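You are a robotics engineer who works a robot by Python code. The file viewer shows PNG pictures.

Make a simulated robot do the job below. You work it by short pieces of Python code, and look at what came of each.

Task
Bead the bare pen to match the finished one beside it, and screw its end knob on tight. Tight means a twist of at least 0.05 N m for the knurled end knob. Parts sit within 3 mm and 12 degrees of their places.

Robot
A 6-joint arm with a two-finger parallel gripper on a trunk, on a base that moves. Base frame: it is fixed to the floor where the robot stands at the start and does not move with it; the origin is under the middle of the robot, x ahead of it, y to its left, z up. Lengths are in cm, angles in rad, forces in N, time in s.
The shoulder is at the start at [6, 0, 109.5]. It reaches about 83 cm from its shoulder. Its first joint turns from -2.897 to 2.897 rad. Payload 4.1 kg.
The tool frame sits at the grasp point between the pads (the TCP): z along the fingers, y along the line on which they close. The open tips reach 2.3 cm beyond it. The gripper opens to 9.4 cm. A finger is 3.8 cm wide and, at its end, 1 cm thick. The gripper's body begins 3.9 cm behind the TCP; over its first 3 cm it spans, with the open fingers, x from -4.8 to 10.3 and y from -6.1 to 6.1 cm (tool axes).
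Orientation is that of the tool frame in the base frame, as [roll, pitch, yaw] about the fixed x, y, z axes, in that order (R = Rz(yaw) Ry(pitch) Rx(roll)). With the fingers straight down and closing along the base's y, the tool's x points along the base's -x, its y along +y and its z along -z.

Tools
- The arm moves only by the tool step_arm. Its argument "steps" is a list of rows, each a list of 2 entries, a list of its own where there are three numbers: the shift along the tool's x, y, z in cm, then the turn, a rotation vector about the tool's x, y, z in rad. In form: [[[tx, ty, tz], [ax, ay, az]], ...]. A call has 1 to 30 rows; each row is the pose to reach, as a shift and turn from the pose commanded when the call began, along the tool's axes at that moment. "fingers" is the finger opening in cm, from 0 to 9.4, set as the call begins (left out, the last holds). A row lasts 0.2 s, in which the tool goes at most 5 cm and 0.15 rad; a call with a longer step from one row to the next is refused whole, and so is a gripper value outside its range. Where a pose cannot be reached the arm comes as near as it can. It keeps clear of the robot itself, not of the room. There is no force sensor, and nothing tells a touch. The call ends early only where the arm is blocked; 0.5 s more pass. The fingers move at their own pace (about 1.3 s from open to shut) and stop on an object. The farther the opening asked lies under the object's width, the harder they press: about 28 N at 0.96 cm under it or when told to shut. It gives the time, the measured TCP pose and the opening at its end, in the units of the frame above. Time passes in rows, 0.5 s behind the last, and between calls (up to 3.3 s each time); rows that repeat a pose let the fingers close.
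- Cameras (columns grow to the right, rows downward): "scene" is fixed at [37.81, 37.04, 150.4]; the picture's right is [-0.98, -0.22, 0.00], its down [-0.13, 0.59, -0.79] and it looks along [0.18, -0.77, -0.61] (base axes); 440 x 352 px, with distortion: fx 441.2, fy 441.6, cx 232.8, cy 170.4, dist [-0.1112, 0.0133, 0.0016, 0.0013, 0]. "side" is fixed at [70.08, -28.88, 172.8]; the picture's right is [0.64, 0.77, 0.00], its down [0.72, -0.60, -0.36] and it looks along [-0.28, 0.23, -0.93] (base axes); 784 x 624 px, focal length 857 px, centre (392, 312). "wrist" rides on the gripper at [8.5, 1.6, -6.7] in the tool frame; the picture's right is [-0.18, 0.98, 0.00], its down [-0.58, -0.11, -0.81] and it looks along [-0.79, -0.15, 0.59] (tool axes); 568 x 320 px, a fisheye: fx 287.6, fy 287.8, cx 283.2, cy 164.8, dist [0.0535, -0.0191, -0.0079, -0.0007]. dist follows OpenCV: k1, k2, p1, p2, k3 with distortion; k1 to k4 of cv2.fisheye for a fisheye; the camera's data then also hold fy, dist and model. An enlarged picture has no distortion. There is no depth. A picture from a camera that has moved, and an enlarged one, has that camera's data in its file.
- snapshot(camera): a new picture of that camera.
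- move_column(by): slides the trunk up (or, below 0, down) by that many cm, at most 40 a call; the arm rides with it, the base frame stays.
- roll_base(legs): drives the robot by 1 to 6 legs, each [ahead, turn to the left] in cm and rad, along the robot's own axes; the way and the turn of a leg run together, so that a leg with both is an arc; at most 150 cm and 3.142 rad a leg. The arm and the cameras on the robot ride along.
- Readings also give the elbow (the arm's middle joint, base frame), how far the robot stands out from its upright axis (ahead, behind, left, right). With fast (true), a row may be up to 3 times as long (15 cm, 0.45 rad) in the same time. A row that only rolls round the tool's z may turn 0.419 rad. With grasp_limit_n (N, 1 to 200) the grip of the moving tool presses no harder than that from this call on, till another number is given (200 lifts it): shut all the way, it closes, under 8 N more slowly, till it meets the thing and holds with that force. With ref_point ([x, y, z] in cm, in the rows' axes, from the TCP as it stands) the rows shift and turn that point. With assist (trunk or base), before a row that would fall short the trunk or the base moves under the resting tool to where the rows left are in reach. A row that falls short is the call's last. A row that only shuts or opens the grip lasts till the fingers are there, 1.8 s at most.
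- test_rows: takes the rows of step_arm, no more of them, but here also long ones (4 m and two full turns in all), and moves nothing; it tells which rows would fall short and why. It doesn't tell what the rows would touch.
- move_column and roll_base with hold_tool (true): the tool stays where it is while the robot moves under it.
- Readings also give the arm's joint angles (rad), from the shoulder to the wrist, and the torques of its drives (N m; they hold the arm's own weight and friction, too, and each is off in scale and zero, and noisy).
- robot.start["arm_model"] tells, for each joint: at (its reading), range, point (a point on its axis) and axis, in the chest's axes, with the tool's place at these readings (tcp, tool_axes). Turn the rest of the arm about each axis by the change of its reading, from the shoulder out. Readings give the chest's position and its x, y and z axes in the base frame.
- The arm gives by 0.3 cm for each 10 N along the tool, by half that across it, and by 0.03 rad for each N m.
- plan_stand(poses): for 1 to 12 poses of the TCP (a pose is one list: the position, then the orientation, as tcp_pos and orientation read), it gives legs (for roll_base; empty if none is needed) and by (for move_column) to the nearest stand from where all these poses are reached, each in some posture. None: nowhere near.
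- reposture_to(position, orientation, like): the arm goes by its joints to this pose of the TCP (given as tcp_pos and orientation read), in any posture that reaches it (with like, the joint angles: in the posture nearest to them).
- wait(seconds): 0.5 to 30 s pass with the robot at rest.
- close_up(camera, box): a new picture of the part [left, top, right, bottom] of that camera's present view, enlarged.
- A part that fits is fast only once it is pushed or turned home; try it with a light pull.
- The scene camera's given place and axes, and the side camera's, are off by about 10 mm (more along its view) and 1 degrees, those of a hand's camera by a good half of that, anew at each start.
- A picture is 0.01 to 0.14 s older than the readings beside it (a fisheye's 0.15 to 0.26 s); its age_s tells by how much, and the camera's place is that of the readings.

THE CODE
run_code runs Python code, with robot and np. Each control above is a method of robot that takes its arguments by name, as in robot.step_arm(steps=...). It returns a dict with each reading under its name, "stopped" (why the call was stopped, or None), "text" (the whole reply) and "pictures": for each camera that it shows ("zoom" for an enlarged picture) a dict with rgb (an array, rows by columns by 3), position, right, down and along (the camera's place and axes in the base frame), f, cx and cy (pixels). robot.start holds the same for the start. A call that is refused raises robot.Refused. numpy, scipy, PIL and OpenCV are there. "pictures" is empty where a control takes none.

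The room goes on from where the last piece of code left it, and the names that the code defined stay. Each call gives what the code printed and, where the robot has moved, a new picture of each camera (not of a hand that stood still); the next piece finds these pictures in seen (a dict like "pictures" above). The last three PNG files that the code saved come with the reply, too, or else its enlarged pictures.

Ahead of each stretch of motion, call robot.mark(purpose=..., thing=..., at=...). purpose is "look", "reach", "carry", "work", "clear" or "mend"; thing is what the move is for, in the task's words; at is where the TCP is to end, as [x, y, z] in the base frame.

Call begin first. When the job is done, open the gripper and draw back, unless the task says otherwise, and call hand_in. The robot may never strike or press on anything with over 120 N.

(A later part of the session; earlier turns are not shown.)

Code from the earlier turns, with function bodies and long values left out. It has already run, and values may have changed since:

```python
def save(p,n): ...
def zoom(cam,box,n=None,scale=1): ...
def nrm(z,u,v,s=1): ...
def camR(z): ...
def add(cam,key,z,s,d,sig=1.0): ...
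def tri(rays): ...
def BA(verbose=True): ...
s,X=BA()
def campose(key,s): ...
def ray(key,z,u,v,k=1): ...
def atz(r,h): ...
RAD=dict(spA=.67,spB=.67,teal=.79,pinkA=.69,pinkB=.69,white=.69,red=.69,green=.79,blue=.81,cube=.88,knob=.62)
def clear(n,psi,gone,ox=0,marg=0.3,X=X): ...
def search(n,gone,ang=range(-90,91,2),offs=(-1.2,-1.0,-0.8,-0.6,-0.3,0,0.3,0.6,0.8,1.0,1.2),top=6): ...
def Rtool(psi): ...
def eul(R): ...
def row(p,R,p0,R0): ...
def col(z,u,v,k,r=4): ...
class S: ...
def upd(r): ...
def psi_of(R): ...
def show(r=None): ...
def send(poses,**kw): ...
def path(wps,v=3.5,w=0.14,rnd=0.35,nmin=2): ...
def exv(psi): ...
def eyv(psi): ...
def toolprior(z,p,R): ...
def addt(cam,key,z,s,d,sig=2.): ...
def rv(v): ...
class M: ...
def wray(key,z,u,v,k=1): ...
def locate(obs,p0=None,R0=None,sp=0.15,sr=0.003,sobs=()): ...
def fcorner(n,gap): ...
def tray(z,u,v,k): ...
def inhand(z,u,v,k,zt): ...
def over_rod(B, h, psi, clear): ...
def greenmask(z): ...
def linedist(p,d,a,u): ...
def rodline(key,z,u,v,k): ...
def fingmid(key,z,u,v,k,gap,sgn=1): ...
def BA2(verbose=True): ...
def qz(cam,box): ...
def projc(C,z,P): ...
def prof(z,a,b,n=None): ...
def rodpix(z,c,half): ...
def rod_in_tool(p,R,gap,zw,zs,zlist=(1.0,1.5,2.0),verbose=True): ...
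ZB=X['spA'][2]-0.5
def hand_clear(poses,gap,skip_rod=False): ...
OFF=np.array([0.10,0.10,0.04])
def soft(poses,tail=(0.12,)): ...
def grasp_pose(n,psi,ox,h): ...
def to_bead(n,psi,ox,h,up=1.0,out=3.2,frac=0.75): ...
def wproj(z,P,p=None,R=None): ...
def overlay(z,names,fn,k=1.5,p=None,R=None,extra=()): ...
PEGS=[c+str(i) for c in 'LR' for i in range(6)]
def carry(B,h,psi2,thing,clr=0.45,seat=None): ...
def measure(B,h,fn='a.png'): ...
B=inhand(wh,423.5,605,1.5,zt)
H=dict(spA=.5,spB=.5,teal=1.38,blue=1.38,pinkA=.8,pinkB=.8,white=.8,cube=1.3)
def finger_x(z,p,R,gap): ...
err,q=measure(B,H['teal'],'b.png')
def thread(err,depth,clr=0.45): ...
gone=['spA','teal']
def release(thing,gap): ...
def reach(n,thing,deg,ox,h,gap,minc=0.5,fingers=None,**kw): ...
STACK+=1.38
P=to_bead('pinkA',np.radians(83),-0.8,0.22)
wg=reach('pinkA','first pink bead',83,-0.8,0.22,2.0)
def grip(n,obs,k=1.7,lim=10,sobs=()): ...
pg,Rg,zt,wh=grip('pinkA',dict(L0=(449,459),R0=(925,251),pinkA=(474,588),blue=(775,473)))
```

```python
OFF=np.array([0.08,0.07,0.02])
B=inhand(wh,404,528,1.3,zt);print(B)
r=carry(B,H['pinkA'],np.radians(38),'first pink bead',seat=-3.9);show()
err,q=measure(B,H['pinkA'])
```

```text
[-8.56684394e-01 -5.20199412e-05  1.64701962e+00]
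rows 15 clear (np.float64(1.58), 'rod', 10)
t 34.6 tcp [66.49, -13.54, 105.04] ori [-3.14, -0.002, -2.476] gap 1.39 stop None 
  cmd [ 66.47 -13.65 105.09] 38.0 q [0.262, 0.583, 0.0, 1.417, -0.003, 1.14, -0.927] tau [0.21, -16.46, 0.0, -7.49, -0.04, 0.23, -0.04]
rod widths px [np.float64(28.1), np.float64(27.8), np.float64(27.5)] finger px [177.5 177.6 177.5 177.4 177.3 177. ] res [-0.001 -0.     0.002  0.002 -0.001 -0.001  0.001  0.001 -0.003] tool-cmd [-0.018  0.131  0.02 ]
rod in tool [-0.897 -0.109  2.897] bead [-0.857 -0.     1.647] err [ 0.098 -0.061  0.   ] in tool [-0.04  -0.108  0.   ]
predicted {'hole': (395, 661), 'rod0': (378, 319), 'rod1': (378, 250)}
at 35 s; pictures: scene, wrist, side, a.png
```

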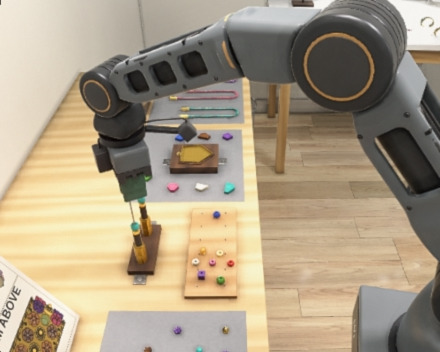

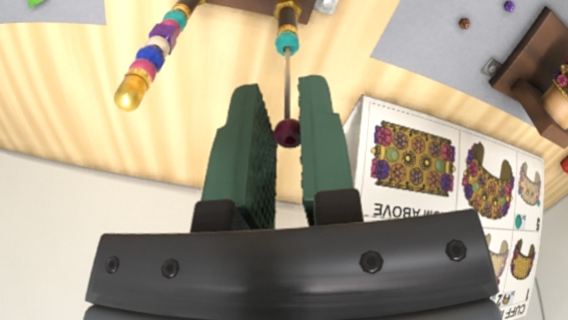

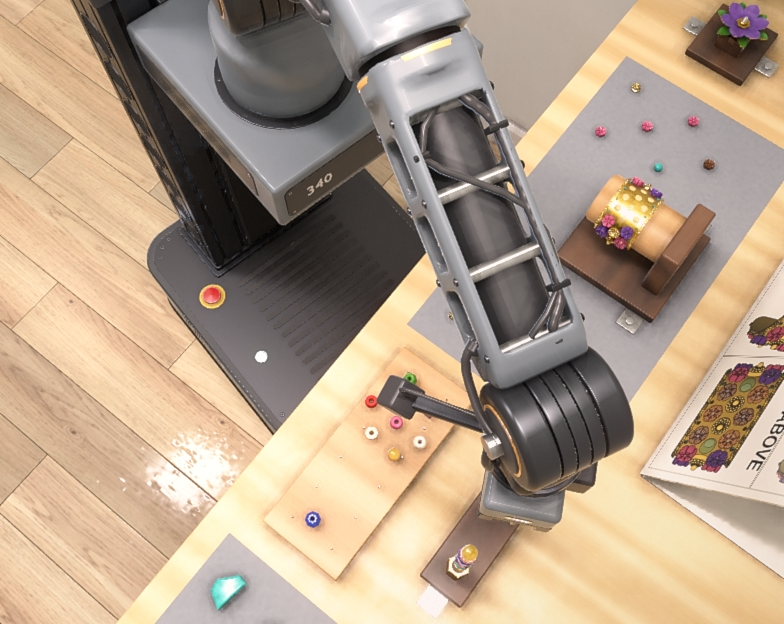

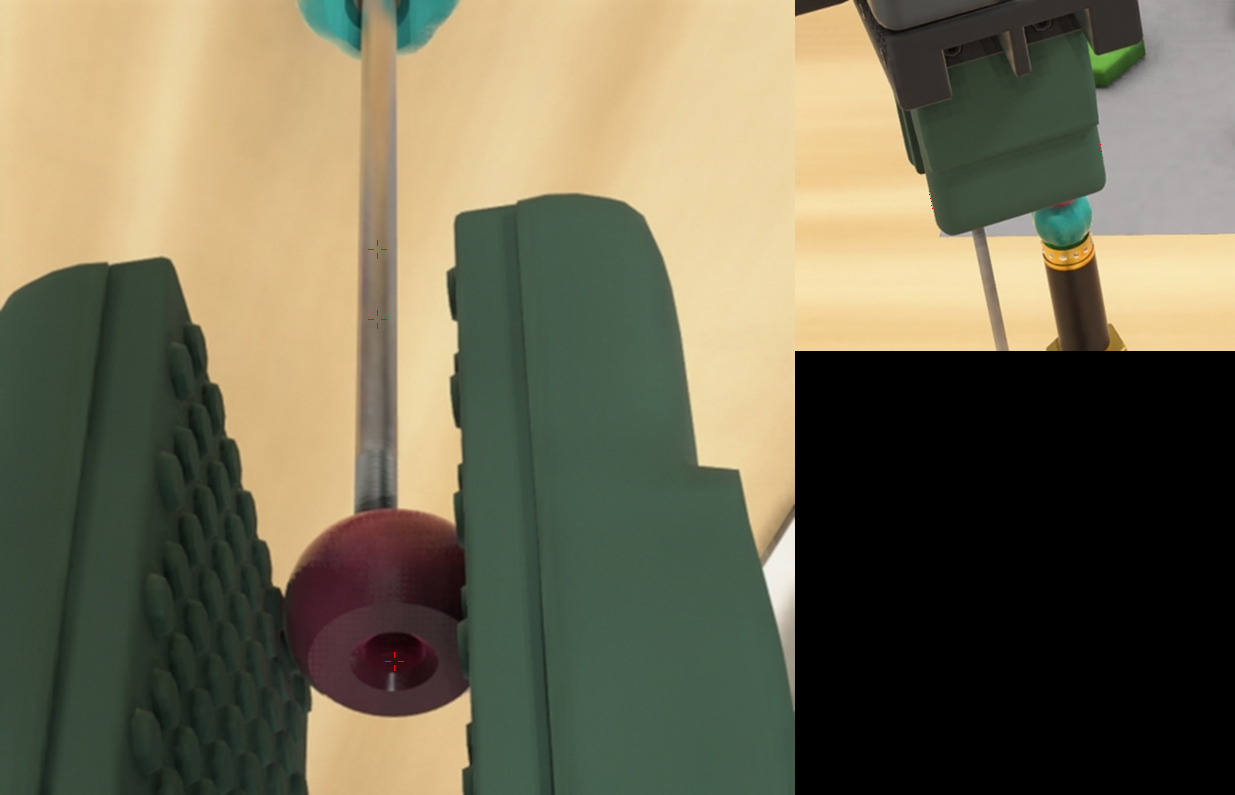

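```python
r=thread(err,4.0);show()
gone=['spA','teal','pinkA']
wt=zoom('wrist',[225,50,355,220],'a.png',1.0)
for dg in (8,98,-82):
    print(dg,[(ox,round(clear('cube',np.radians(dg),gone+PEGS,ox)[0],2),clear('cube',np.radians(dg),gone+PEGS,ox)[1],round(clear('cube',np.radians(dg),gone,ox)[0],2)) for ox in (-.8,-.4,0,.4,.8)])
```

```text
t 37.1 tcp [66.56, -13.64, 100.62] ori [-3.14, -0.002, -2.476] gap 1.39 stop None 
  cmd [ 66.57 -13.71 100.64] 38.0 q [0.264, 0.644, 0.0, 1.459, -0.003, 1.037, -0.929] tau [0.29, -17.57, -0.05, -6.82, -0.04, 0.02, 0.0]
a.png 3.17 times; it has an f, cx and cy of its own (568, 568, 3) 911.3 260.0 387.8
8 [(-0.8, np.float64(0.1), 'green', np.float64(-0.11)), (-0.4, np.float64(0.5), 'green', np.float64(-0.11)), (0, np.float64(0.57), 'white', np.float64(-0.11)), (0.4, np.float64(0.57), 'white', np.float64(-0.11)), (0.8, np.float64(0.57), 'white', np.float64(-0.11))]
98 [(-0.8, np.float64(-0.2), 'white', np.float64(-0.2)), (-0.4, np.float64(0.2), 'white', np.float64(-0.11)), (0, np.float64(0.6), 'white', np.float64(-0.11)), (0.4, np.float64(0.87), 'green', np.float64(-0.11)), (0.8, np.float64(0.87), 'green', np.float64(-0.11))]
-82 [(-0.8, np.float64(0.87), 'green', np.float64(-0.11)), (-0.4, np.float64(0.87), 'green', np.float64(-0.11)), (0, np.float64(0.6), 'white', np.float64(-0.11)), (0.4, np.float64(0.2), 'white', np.float64(-0.11)), (0.8, np.float64(-0.2), 'white', np.float64(-0.2))]
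at 37 s; pictures: scene, wrist, side, a.png
```

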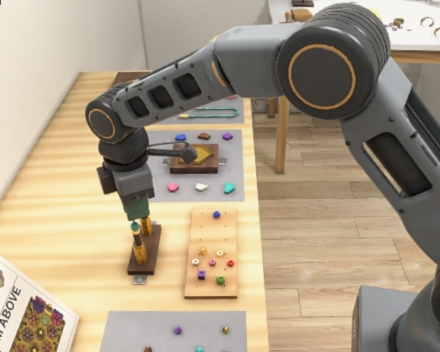

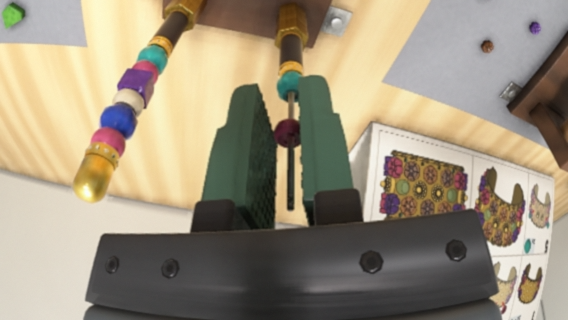

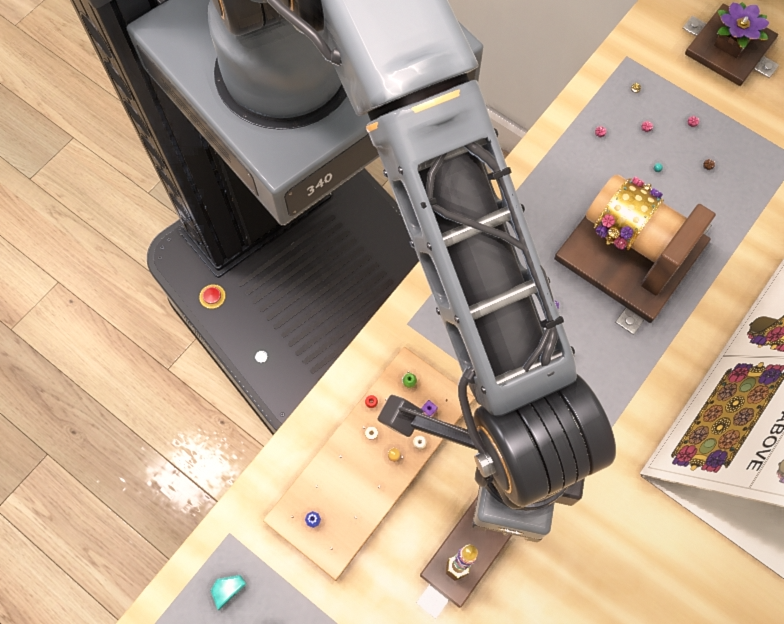

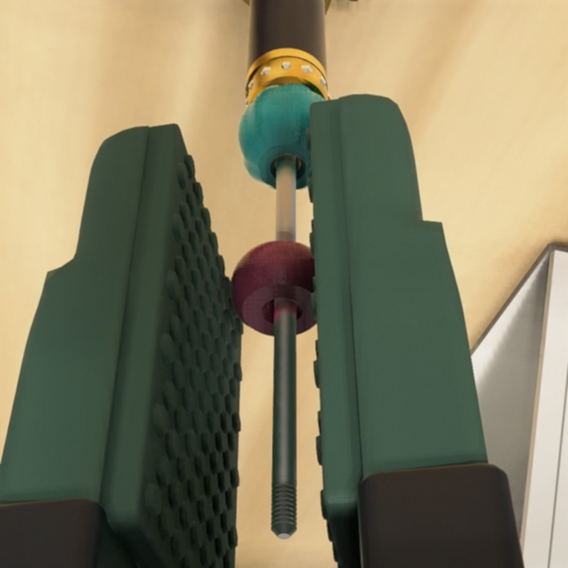

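```python
STACK+=0.8
release('first pink bead',1.95)
wg=reach('cube','purple cube bead',8,0.0,0.66,1.95)
```

```text
rows 13 pens (np.float64(0.74), 'rod', 1) board (np.float64(-0.11), 'L4')
t 40.5 tcp [55.08, -11.77, 88.72] ori [3.141, -0.001, -3.006] gap 1.96 stop None 
  cmd [ 55.01 -11.86  88.82] 8.0 q [0.293, 0.59, 0.0, 2.009, -0.002, 0.545, -0.429] tau [0.45, -14.39, 0.15, -4.37, -0.03, 0.05, -0.07]
predicted {'pinkB': (148, 442), 'white': (251, 620), 'green': (501, 244), 'cube': (464, 541), 'L3': (89, 602), 'L4': (346, 553), 'R4': (162, 188), 'L5': (638, 500), 'R5': (571, 73)}
at 41 s; pictures: scene, wrist, side, a.png
```

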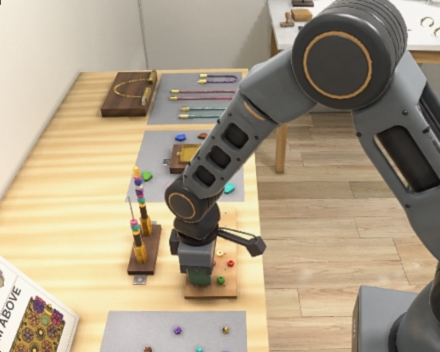

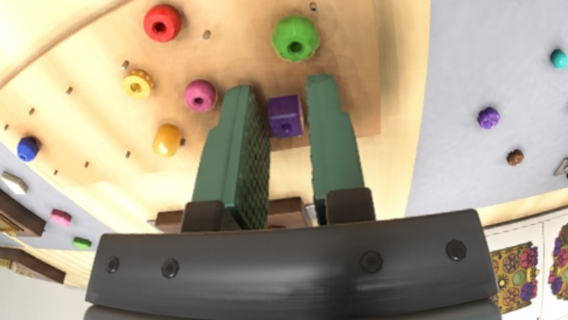

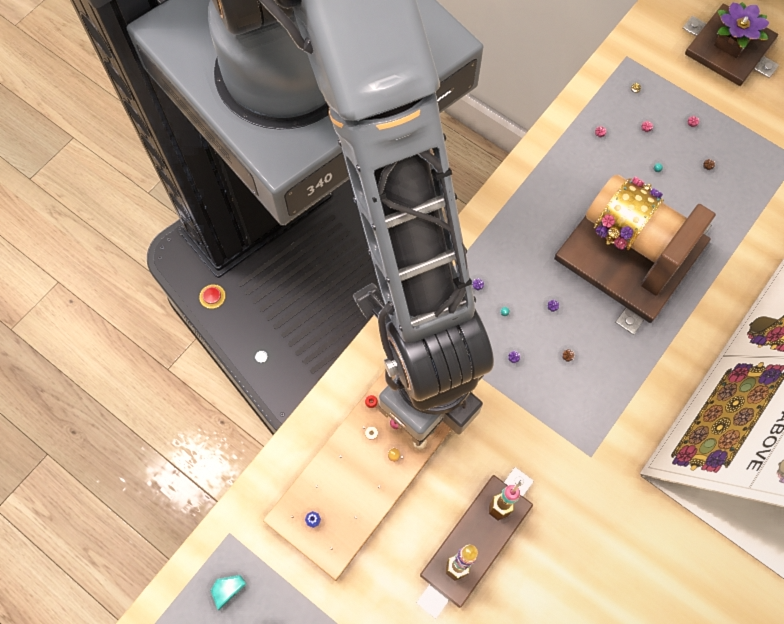

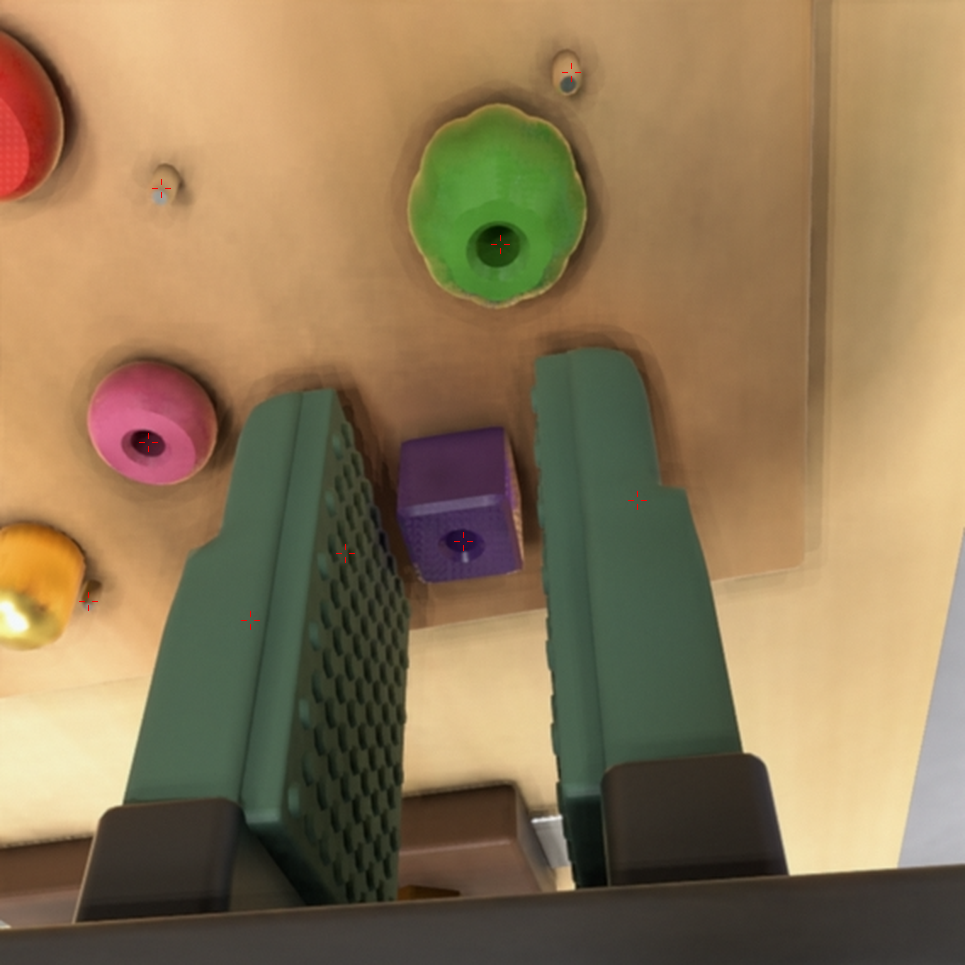

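```python
pg,Rg,zt,wh=grip('cube',dict(R4=(159.5,198),R5=(568,84),green=(497,252),pinkB=(144,447),cube=(464,546)))
```

```text
tool [ 55.027 -11.759  88.809] minus cmd [ 0.018  0.099 -0.01 ] rot [ 0.0004 -0.0004 -0.    ] res [ 0.1 -0.8 -0.2 -0.9  0.2  0.7  1.5  0.9 -1.7  0.4]
tips above board 0.63 bead in tool [-0.057 -0.038  1.616]
t 41.7 tcp [55.07, -11.77, 88.71] ori [3.141, -0.001, -3.006] gap 1.26 stop None 
  cmd [ 55.01 -11.86  88.82] 8.0 q [0.293, 0.59, 0.0, 2.009, -0.002, 0.545, -0.428] tau [0.29, -14.26, 0.12, -4.6, -0.07, 0.11, -0.03]
predicted {'L4': (135, 464), 'L5': (731, 356), 'cube': (375, 440)}
at 42 s; pictures: scene, wrist, side, a.png
```

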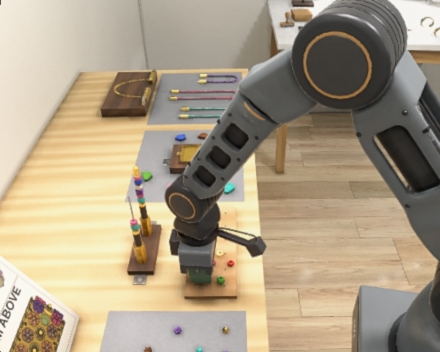

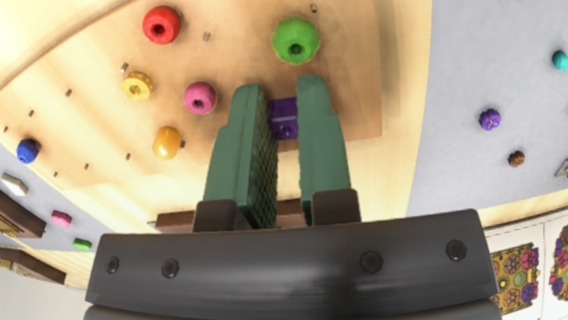

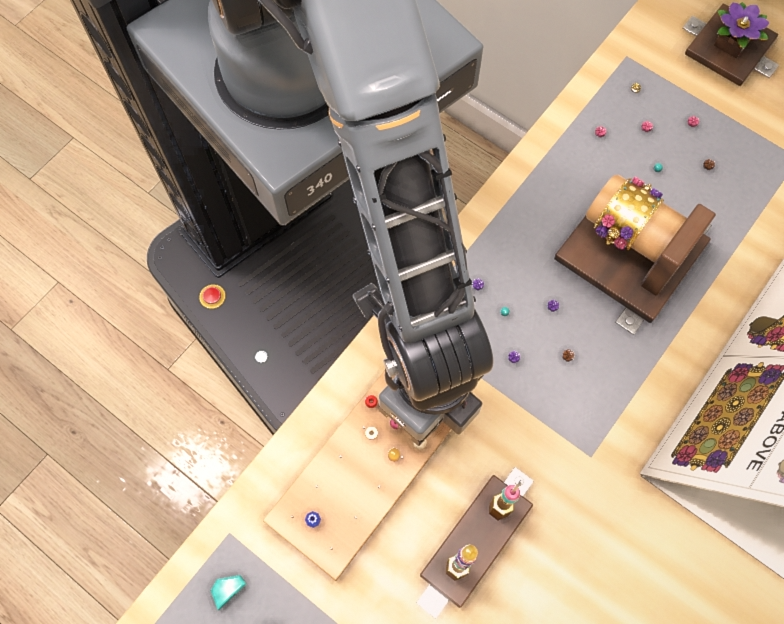

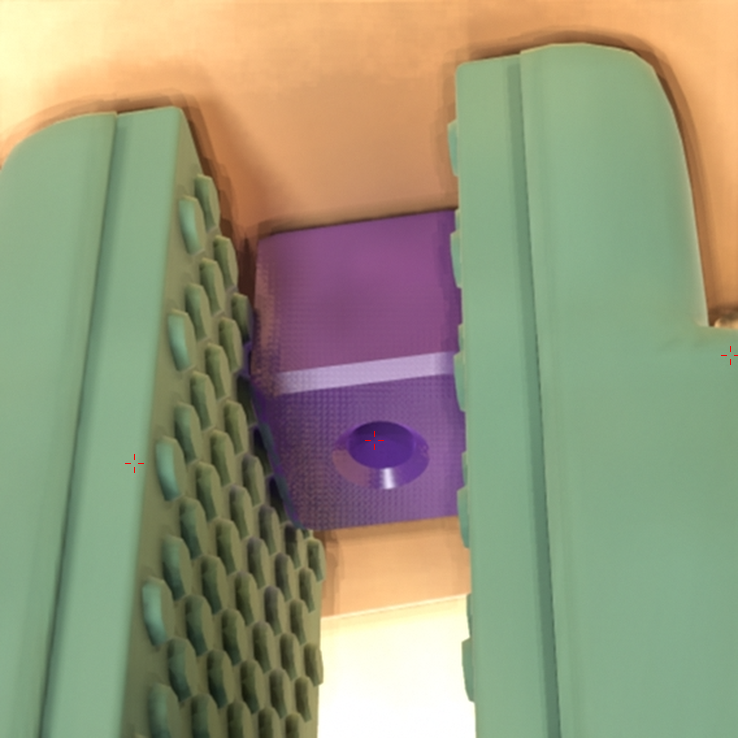

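```python
wg2=qz('wrist',[130,0,350,130]);overlay(wg2,['R3','R4','R5','green','pinkB','red','spB'],'a.png',k=1.7,p=pg,R=Rg)
```

```text
predicted {'R3': (19, 513), 'R4': (380, 412), 'R5': (812, 291), 'green': (738, 472), 'pinkB': (366, 679), 'red': (169, 350), 'spB': (91, 607)}
at 42 s; pictures: a.png
```

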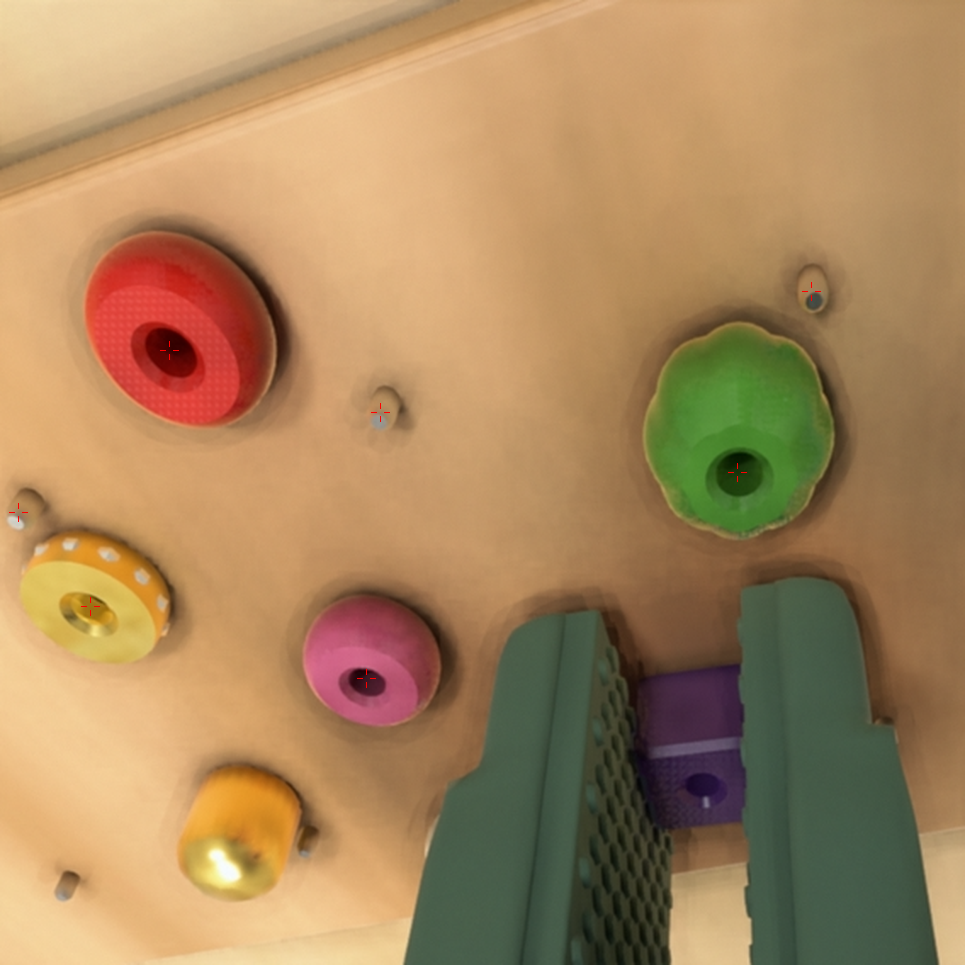

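```python
pg,Rg=locate([(wg2,1.7,dict(R3=(16,522),R4=(379,422),R5=(814,301),green=(740,480),pinkB=(365,686),red=(168,357),spB=(88,614),L2=(63,895)))])
zt=(Rg.T@(X['cube']-pg))[2];B=inhand(wh,381,455,1.3,zt);print(B,'table says',Rg.T@(X['cube']-pg))
r=carry(B,H['cube'],np.radians(12.5),'purple cube bead',seat=STACK+0.2-X['tip'][2]);show()
err,q=measure(B,H['cube'])
```

```text
tool [ 55.01  -11.768  88.706] minus cmd [ 0.     0.09  -0.113] rot [-0.001  -0.0014 -0.0009] res [ 0.5 -0.9  0.4 -1.  -0.1 -0.9 -0.7  0.7  0.6  0.3 -0.2  1.   0.9  0.3
 -1.5  0.6]
[-0.07552783 -0.00423528  1.51300687] table says [-0.07428462 -0.02870452  1.51300687]
rows 14 clear (np.float64(1.94), 'rod', 8)
t 45.0 tcp [67.07, -13.16, 105.34] ori [-3.14, 0.002, -2.925] gap 1.26 stop None 
  cmd [ 67.07 -13.14 105.45] 12.5 q [0.251, 0.593, 0.0, 1.391, -0.002, 1.154, -0.466] tau [0.07, -16.86, -0.01, -7.67, -0.06, 0.18, 0.03]
rod widths px [np.float64(29.9), np.float64(29.2), np.float64(28.9)] finger px [175.5 176.8 176.4 176.  174.9] res [-0.002  0.     0.002 -0.006  0.008  0.005  0.002 -0.009] tool-cmd [0.064 0.032 0.02 ]
rod in tool [-0.1    0.03   3.263] bead [-0.076 -0.004  1.513] err [0.016 0.038 0.   ] in tool [-0.024  0.034  0.   ]
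predicted {'hole': (373, 591), 'rod0': (378, 225), 'rod1': (378, 156)}
at 45 s; pictures: scene, wrist, side, a.png
```

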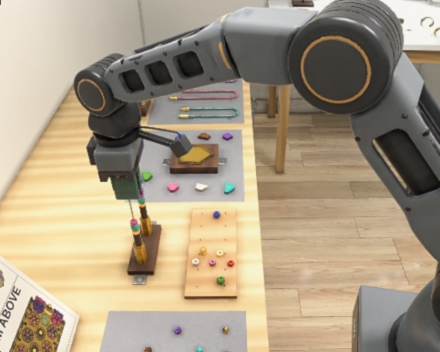

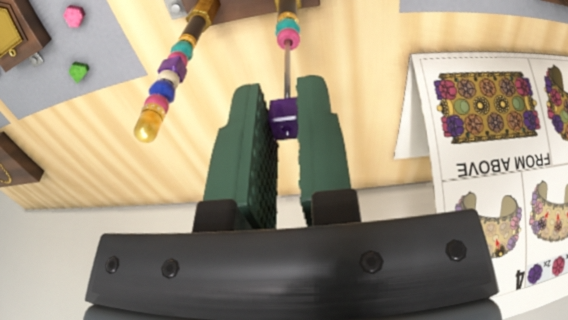

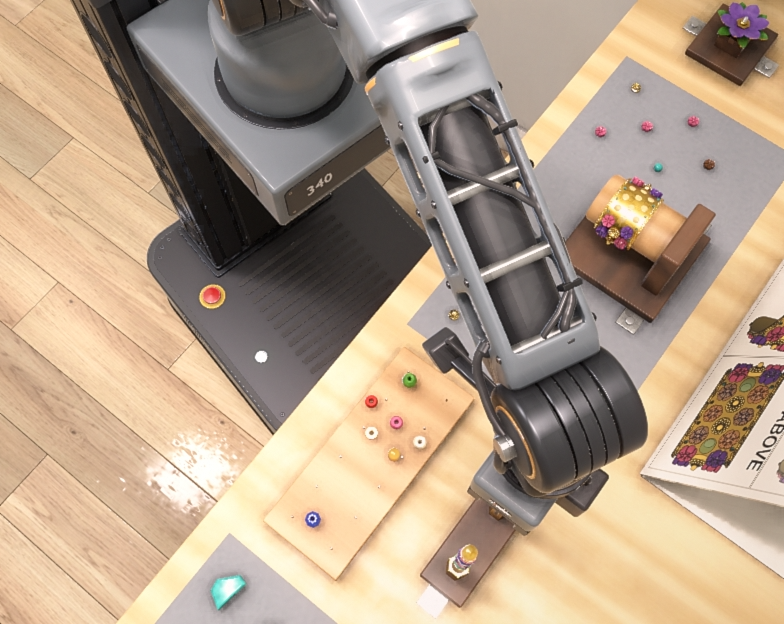

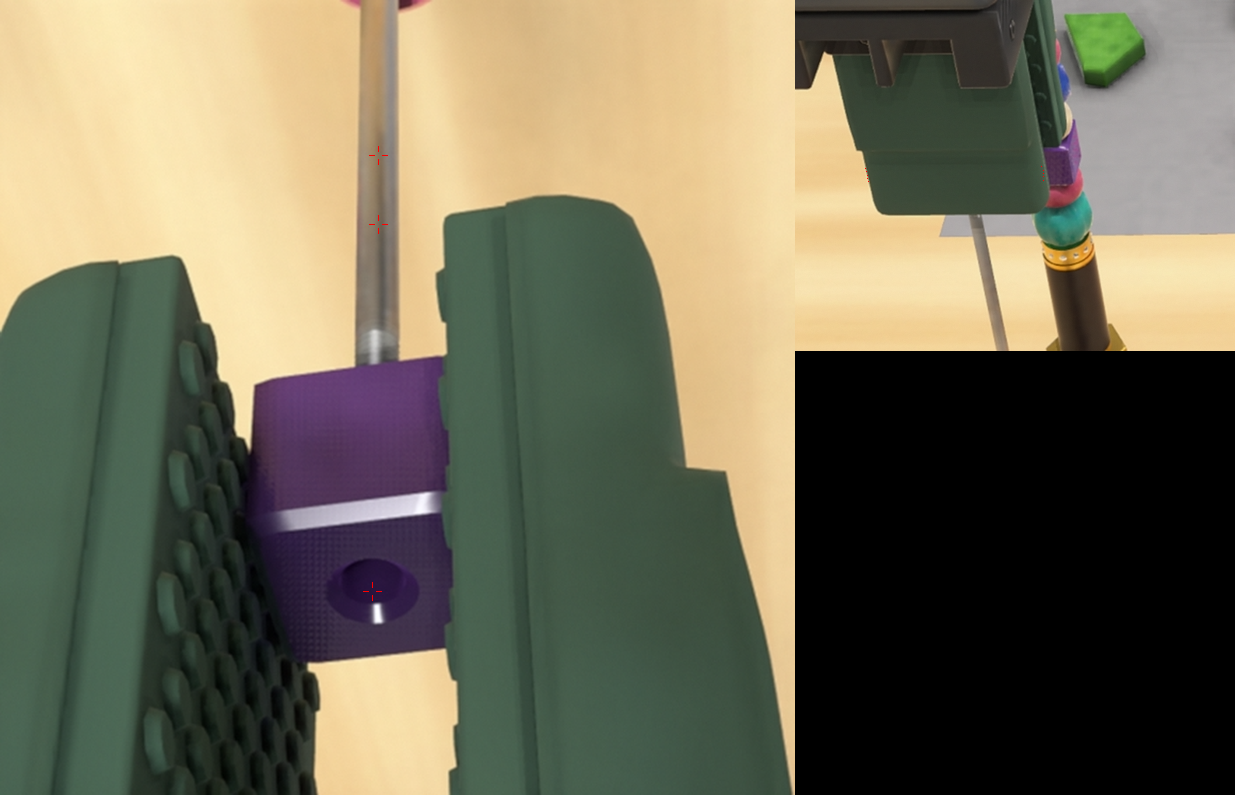

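```python
dep=X['tip'][2]-(STACK+0.3);print(STACK,dep,hand_clear([(S.cp-[0,0,dep+.45],S.cpsi)],1.95,True))
r=thread(err,dep);show()
wt=zoom('wrist',[225,50,355,240],'a.png',1.0)
gone=['spA','teal','pinkA','cube']
search('white',gone,ang=range(-90,-40,1),offs=(-1.1,-.9,-.7,-.5))
search('white',gone,ang=range(-30,30,1),offs=(1.0,1.2,1.3))
```

```text
96.78187019027844 5.128129809721557 (np.float64(0.55), 'sample', 0)
t 47.9 tcp [67.1, -12.92, 99.88] ori [-3.14, 0.002, -2.925] gap 1.26 stop None 
  cmd [ 67.09 -13.1   99.87] 12.5 q [0.248, 0.665, 0.0, 1.45, -0.002, 1.025, -0.463] tau [0.25, -17.07, 0.05, -7.0, -0.04, 0.08, -0.04]
a.png 2.83 times; it has an f, cx and cy of its own (568, 568, 3) 815.0 262.5 346.8
white ox-1.1 a-64 0.32L4 | ox-0.9 a-64 0.32L4 | ox-0.7 a-64 0.32L4 | ox-0.5 a-65 0.28knob
white ox1.0 a-15 0.14L3 | ox1.2 a-8 0.20L3 | ox1.3 a-4 0.21L3
at 48 s; pictures: scene, wrist, side, a.png
```

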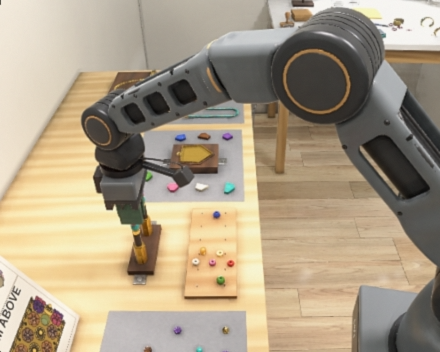

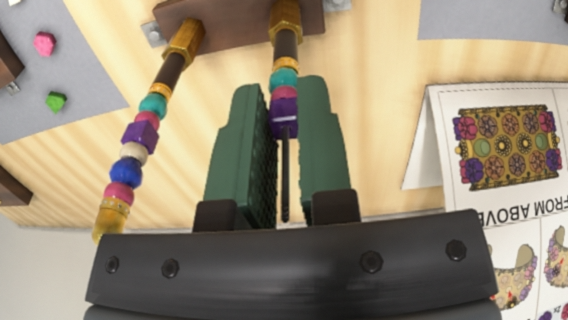

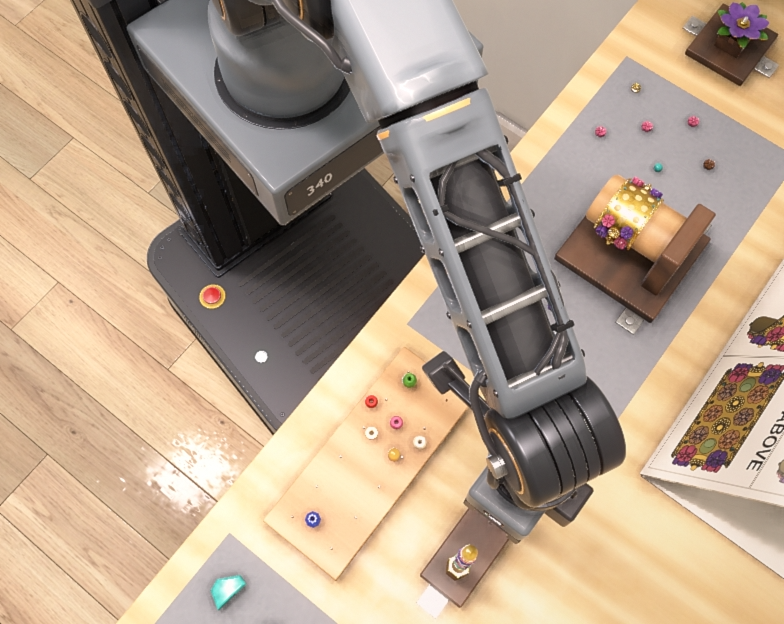

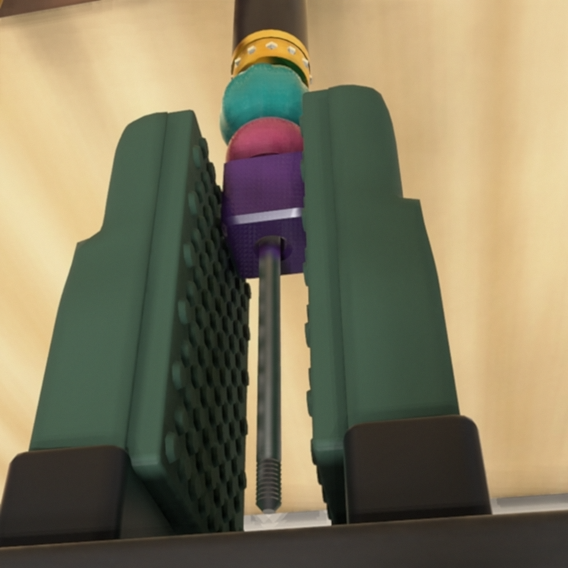

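```python
STACK+=1.3
P=to_bead('white',np.radians(-64),-0.8,0.24,up=2.0,out=3.5,frac=0.8);print(len(P),hand_clear(P[2:],1.95),hand_clear(P[:2],1.95))
release('purple cube bead',1.95)
wg=reach('white','white bead',-64,-0.8,0.24,1.95,minc=0.1,up=2.0,out=3.5,frac=0.8) if hand_clear(P,1.95,True)[0]>0.5 else None
```

```text
17 (np.float64(0.08), 'stack', 0) (np.float64(0.09), 'stack', 0)
rows 17 pens (np.float64(0.09), 'stack', 0) board (np.float64(0.3240731340249823), 'L4')
Traceback (most recent call last):
  File "code39", line 4, in <module>
    wg=reach('white','white bead',-64,-0.8,0.24,1.95,minc=0.1,up=2.0,out=3.5,frac=0.8) if hand_clear(P,1.95,True)[0]>0.5 else None
       ~~~~~^^^^^^^^^^^^^^^^^^^^^^^^^^^^^^^^^^^^^^^^^^^^^^^^^^^^^^^^^^^^^^^^^^^^^^^^^^
  File "code30", line 7, in reach
    assert c[0]>minc
           ^^^^^^^^^
AssertionError
at 49 s; pictures: scene, wrist, side
```

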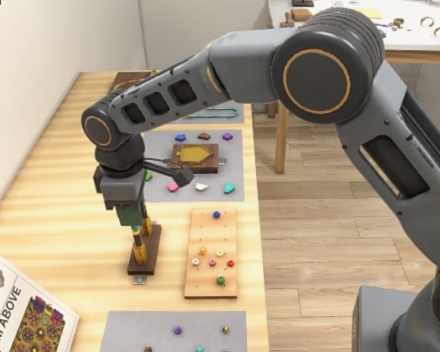

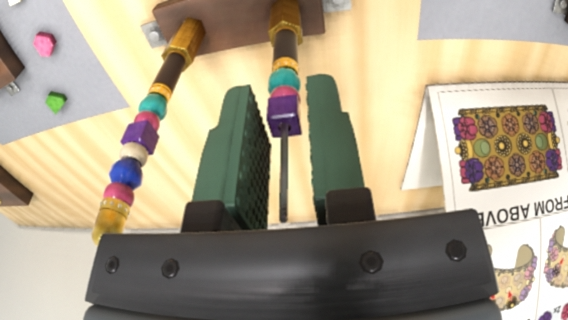

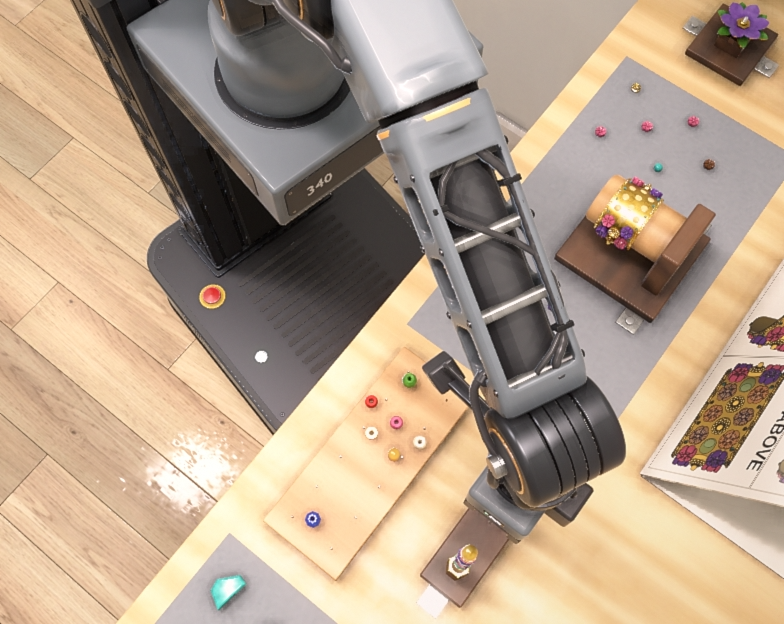

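```python
def hand_clear(poses,gap,skip_rod=False,first=0):
    best=(99,None);P=[(S.cp,S.cpsi)]+list(poses)
    boxes=[((-1.9,gap/2,-3.9),(1.9,gap/2+1.5,2.3)),((-1.9,-gap/2-1.5,-3.9),(1.9,-gap/2,2.3)),((-4.8,-6.1,-20),(10.3,6.1,-3.9))]
    for i in range(first,len(P)-1):
        for t in (.25,.5,.75,1):
            p=P[i][0]*(1-t)+P[i+1][0]*t+OFF;R=Rtool(P[i][1]*(1-t)+P[i+1][1]*t)
            for nm,c,top,rad in (('rod',X['tip'],X['tip'][2],.13),('stack',X['tip'],STACK,.85),('sample',X['sknob'],103.3,.85)):
                if skip_rod and nm!='sample': continue
                pts=(np.c_[np.tile(c[:2],(30,1)),np.linspace(86,top,30)]-p)@R
                for lo,hi in boxes:
                    e=np.maximum(np.maximum(np.array(lo)-pts,pts-np.array(hi)),0)
                    d=np.hypot(np.maximum(np.hypot(e[:,0],e[:,1])-rad,0),e[:,2]).min()
                    if d<best[0]: best=(round(float(d),2),nm,i)
    return best
def reach(n,thing,deg,ox,h,gap,minc=0.5,fingers=None,first=0,**kw):
    pk=np.radians(deg);P=to_bead(n,pk,ox,h,**kw);c=hand_clear(P,gap,first=first);print('rows',len(P),'pens',c,'board',clear(n,pk,gone,ox),'first rows',[(p-S.cp).round(2) for p,a in P[:3]])
    assert c[0]>minc
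    robot.mark(purpose='reach',thing=thing,at=[float(v) for v in P[-1][0]+OFF])
    r=send(P) if fingers is None else send(P,fingers=fingers)
    show()
    z=qz('wrist',[170,10,410,230]);overlay(z,[m for m in RAD if m not in gone and m!='knob'],'a.png',k=1.7);return z
OFF=np.array([0.06,0.08,-0.04])
wg=reach('white','white bead',-64,-0.8,0.2,1.95,first=2,up=2.0,out=3.5,frac=0.8)
```

```text
rows 17 pens (0.79, 'rod', 2) board (np.float64(0.3240731340249823), 'L4') first rows [array([0. , 0. , 0.5]), array([-0.37, -0.08,  1.86]), array([-2.76, -0.58,  1.97])]
t 52.3 tcp [56.58, -14.03, 88.4] ori [-3.14, 0.001, 2.026] gap 1.96 stop None 
  cmd [ 56.65 -14.1   88.42] -64.0 q [0.332, 0.644, 0.0, 1.918, 0.0, 0.579, 0.784] tau [0.22, -14.95, -0.03, -4.79, -0.05, 0.07, -0.07]
predicted {'spB': (143, 661), 'pinkB': (213, 562), 'white': (475, 582), 'L0': (411, 960), 'R0': (196, 954), 'L1': (415, 892), 'R1': (168, 884), 'L2': (420, 799), 'R2': (129, 789), 'L3': (428, 666), 'R3': (72, 653), 'L4': (438, 463), 'L5': (458, 107)}
at 52 s; pictures: scene, wrist, side, a.png
```

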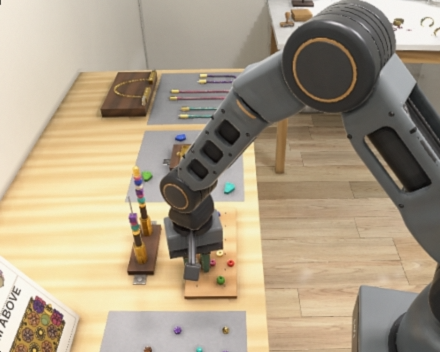

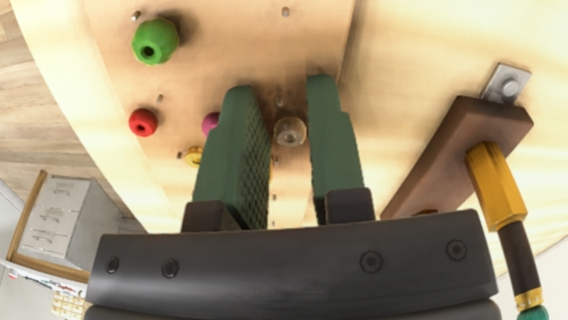

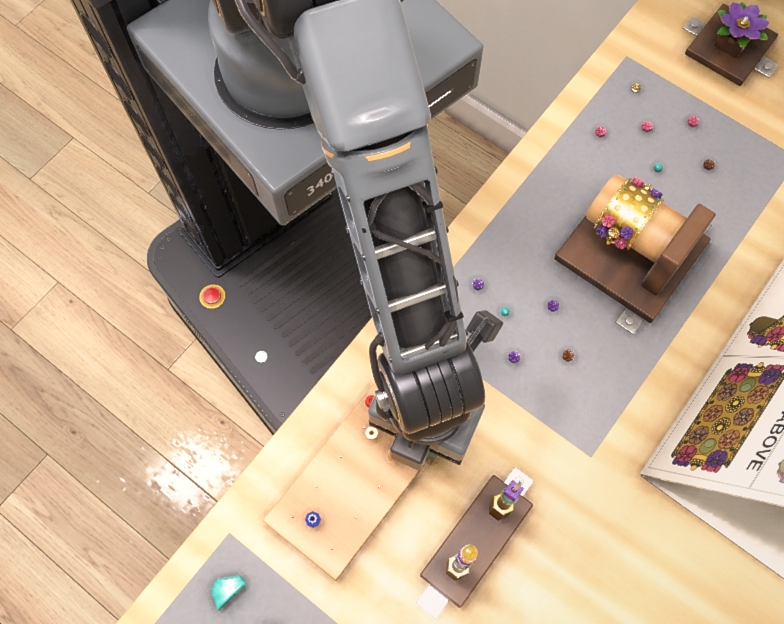

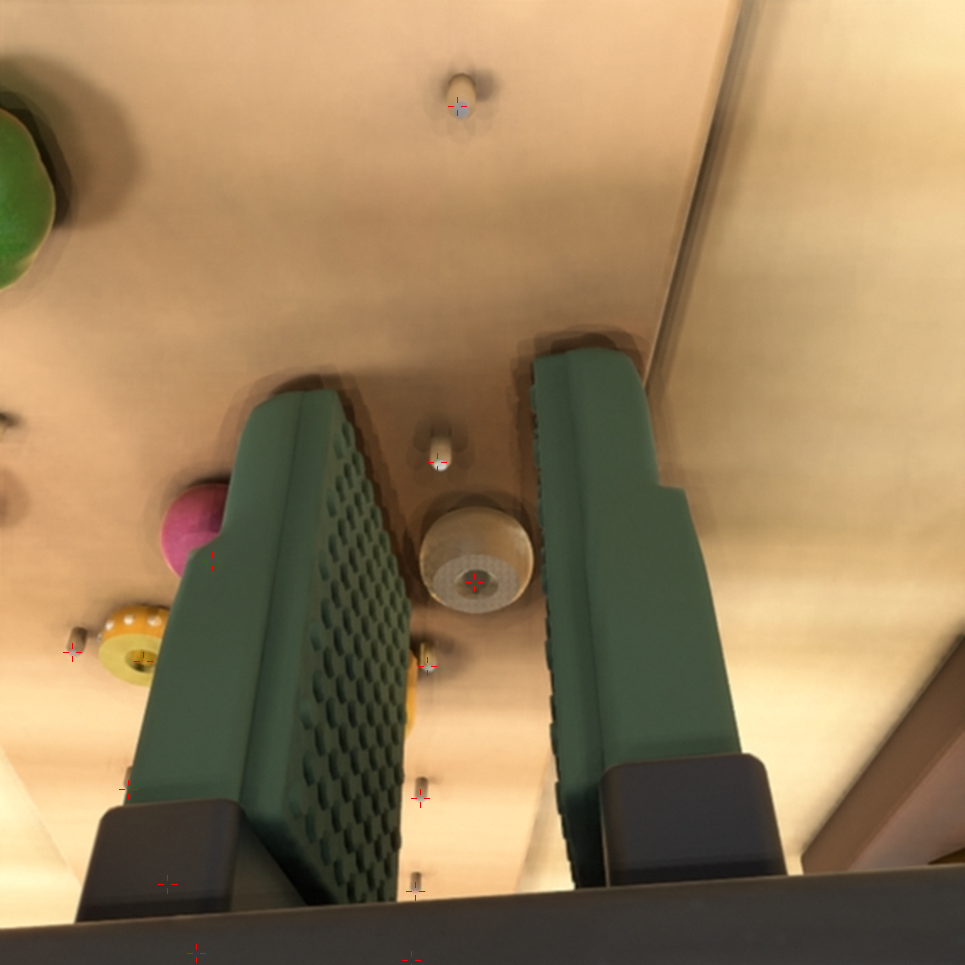

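```python
import cv2
def track(z0,z1,u,v,k,hw=9,sr=10):
    a=cv2.resize(z0['rgb'],None,fx=3,fy=3,interpolation=cv2.INTER_CUBIC);b=cv2.resize(z1['rgb'],None,fx=3,fy=3,interpolation=cv2.INTER_CUBIC)
    x,y=int(u/k*3),int(v/k*3);h=hw*3;s_=sr*3
    if min(x,y)-h-s_<0 or max(x,y)+h+s_>a.shape[0]: return None
    m=cv2.matchTemplate(b[y-h-s_:y+h+s_,x-h-s_:x+h+s_],a[y-h:y+h,x-h:x+h],cv2.TM_CCOEFF_NORMED);_,mx,_,l=cv2.minMaxLoc(m)
    return (u+(l[0]-s_)/3*k,v+(l[1]-s_)/3*k) if mx>0.85 else None
def grip(n,obs,k=1.7,lim=10):
    pg,Rg=locate([(wg,k,obs)])
    b=Rg.T@(X[n]-pg);print('tips above board',round(pg[2]-2.3-ZB,3),'bead in tool',b.round(3))
    assert abs(b[1])<0.14
    send([(S.cp.copy(),S.cpsi)],fingers=0,grasp_limit_n=lim);show()
    z1=qz('wrist',[170,10,410,230]);o2={m:track(wg,z1,*uv,k) for m,uv in obs.items() if m!=n};o2={m:t for m,t in o2.items() if t};print(o2)
    pg,Rg=locate([(z1,k,o2)],p0=pg,R0=Rg,sp=0.08,sr=0.002);b=Rg.T@(X[n]-pg);print('after closing, bead (if unmoved) in tool',b.round(3))
    wh=qz('wrist',[235,70,335,170]);overlay(wh,PEGS+[n],'a.png',k=1.3,p=pg,R=Rg)
    return pg,Rg,b[2],wh
pg,Rg,zt,wh=grip('white',dict(L5=(461,110),L4=(440,465),L3=(430,667),L2=(422,798),L1=(416,891),R3=(74,652),white=(477,583)))
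```

```text
tool [ 56.68  -13.992  88.391] minus cmd [ 0.028  0.105 -0.028] rot [-0.0013  0.0002  0.0005] res [ 0.1  0.  -0.1 -0.6 -0.3 -0.1 -0.3  0.3  0.2  0.1  0.4  0.5 -0.2  0.1]
tips above board 0.212 bead in tool [-0.835  0.018  1.732]
t 53.6 tcp [56.59, -14.02, 88.37] ori [-3.141, 0.0, 2.027] gap 1.37 stop None 
  cmd [ 56.65 -14.1   88.42] -64.0 q [0.332, 0.644, 0.0, 1.918, -0.002, 0.579, 0.784] tau [0.25, -14.9, -0.21, -4.86, -0.06, 0.14, -0.04]
{'L5': (462.1333333333333, 117.36666666666666), 'L4': (441.1333333333333, 471.8), 'R3': (72.86666666666666, 658.2333333333333)}
tool [ 56.67  -13.977  88.298] minus cmd [ 0.018  0.12  -0.121] rot [-0.      0.0001  0.0005] res [ 0.   0.1 -0.5 -0.6  0.5  0.2]
after closing, bead (if unmoved) in tool [-0.853  0.02   1.638]
predicted {'L3': (310, 698), 'L4': (332, 285), 'white': (407, 528)}
at 54 s; pictures: scene, wrist, side, a.png
```

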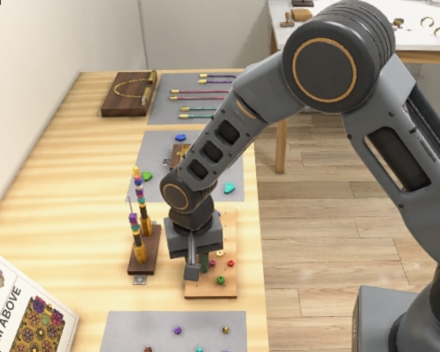

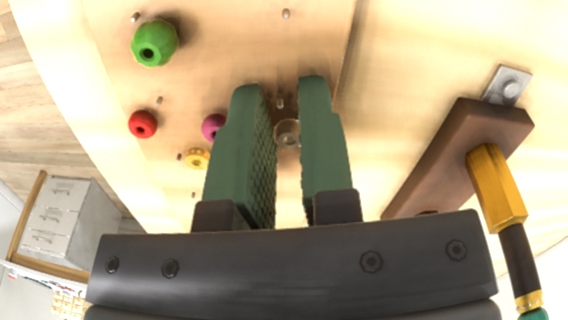

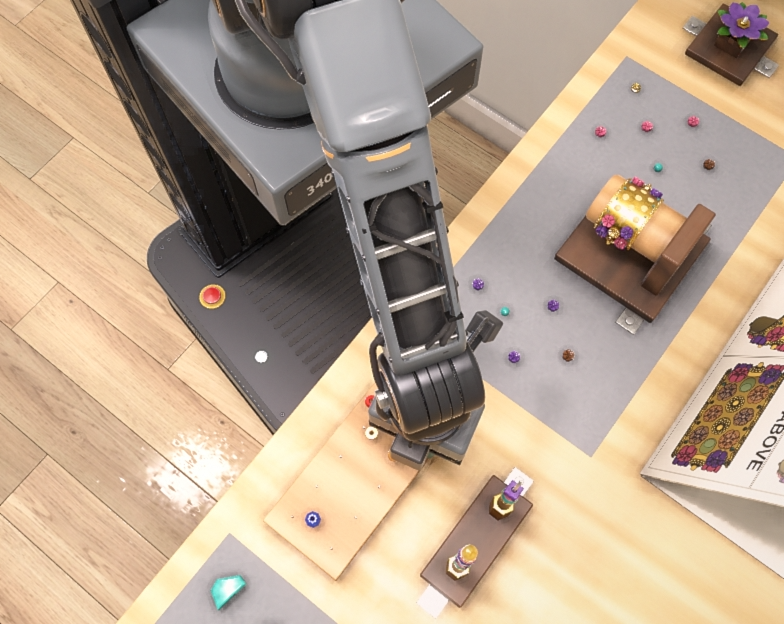

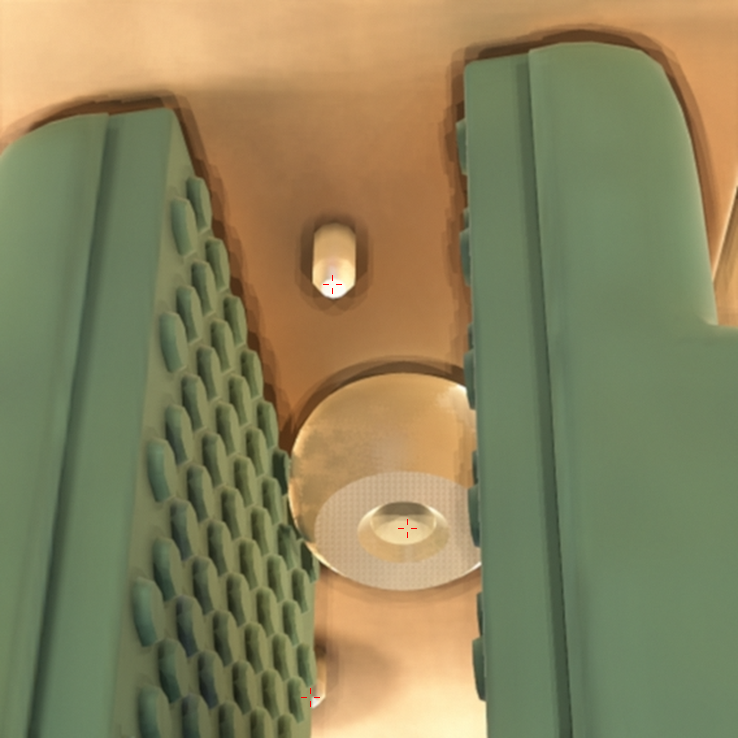

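```python
B=inhand(wh,403.5,532,1.3,zt);print(B)
r=carry(B,H['white'],np.radians(30),'white bead',seat=STACK+0.3-X['tip'][2]);show()
err,q=measure(B,H['white'])
```

```text
[-0.8821207  -0.00729433  1.63848905]
rows 19 clear (1.57, 'rod', 13)
t 57.8 tcp [66.4, -13.39, 105.05] ori [3.14, -0.003, -2.62] gap 1.36 stop None 
  cmd [ 66.4  -13.57 105.14] 30.0 q [0.26, 0.586, 0.0, 1.415, -0.003, 1.143, -0.78] tau [0.36, -16.61, -0.03, -7.16, -0.04, 0.03, -0.02]
rod widths px [np.float64(28.5), np.float64(28.0), np.float64(27.6)] finger px [178.  178.2 177.6 177.7 177.4 177.5] res [-0.001  0.001  0.    -0.004  0.     0.     0.003 -0.001  0.002] tool-cmd [ 0.106  0.094 -0.04 ]
rod in tool [-0.835  0.003  2.888] bead [-0.882 -0.007  1.638] err [-0.046 -0.014  0.   ] in tool [0.047 0.011 0.   ]
predicted {'hole': (394, 665), 'rod0': (392, 310), 'rod1': (391, 241)}
at 58 s; pictures: scene, wrist, side, a.png
```

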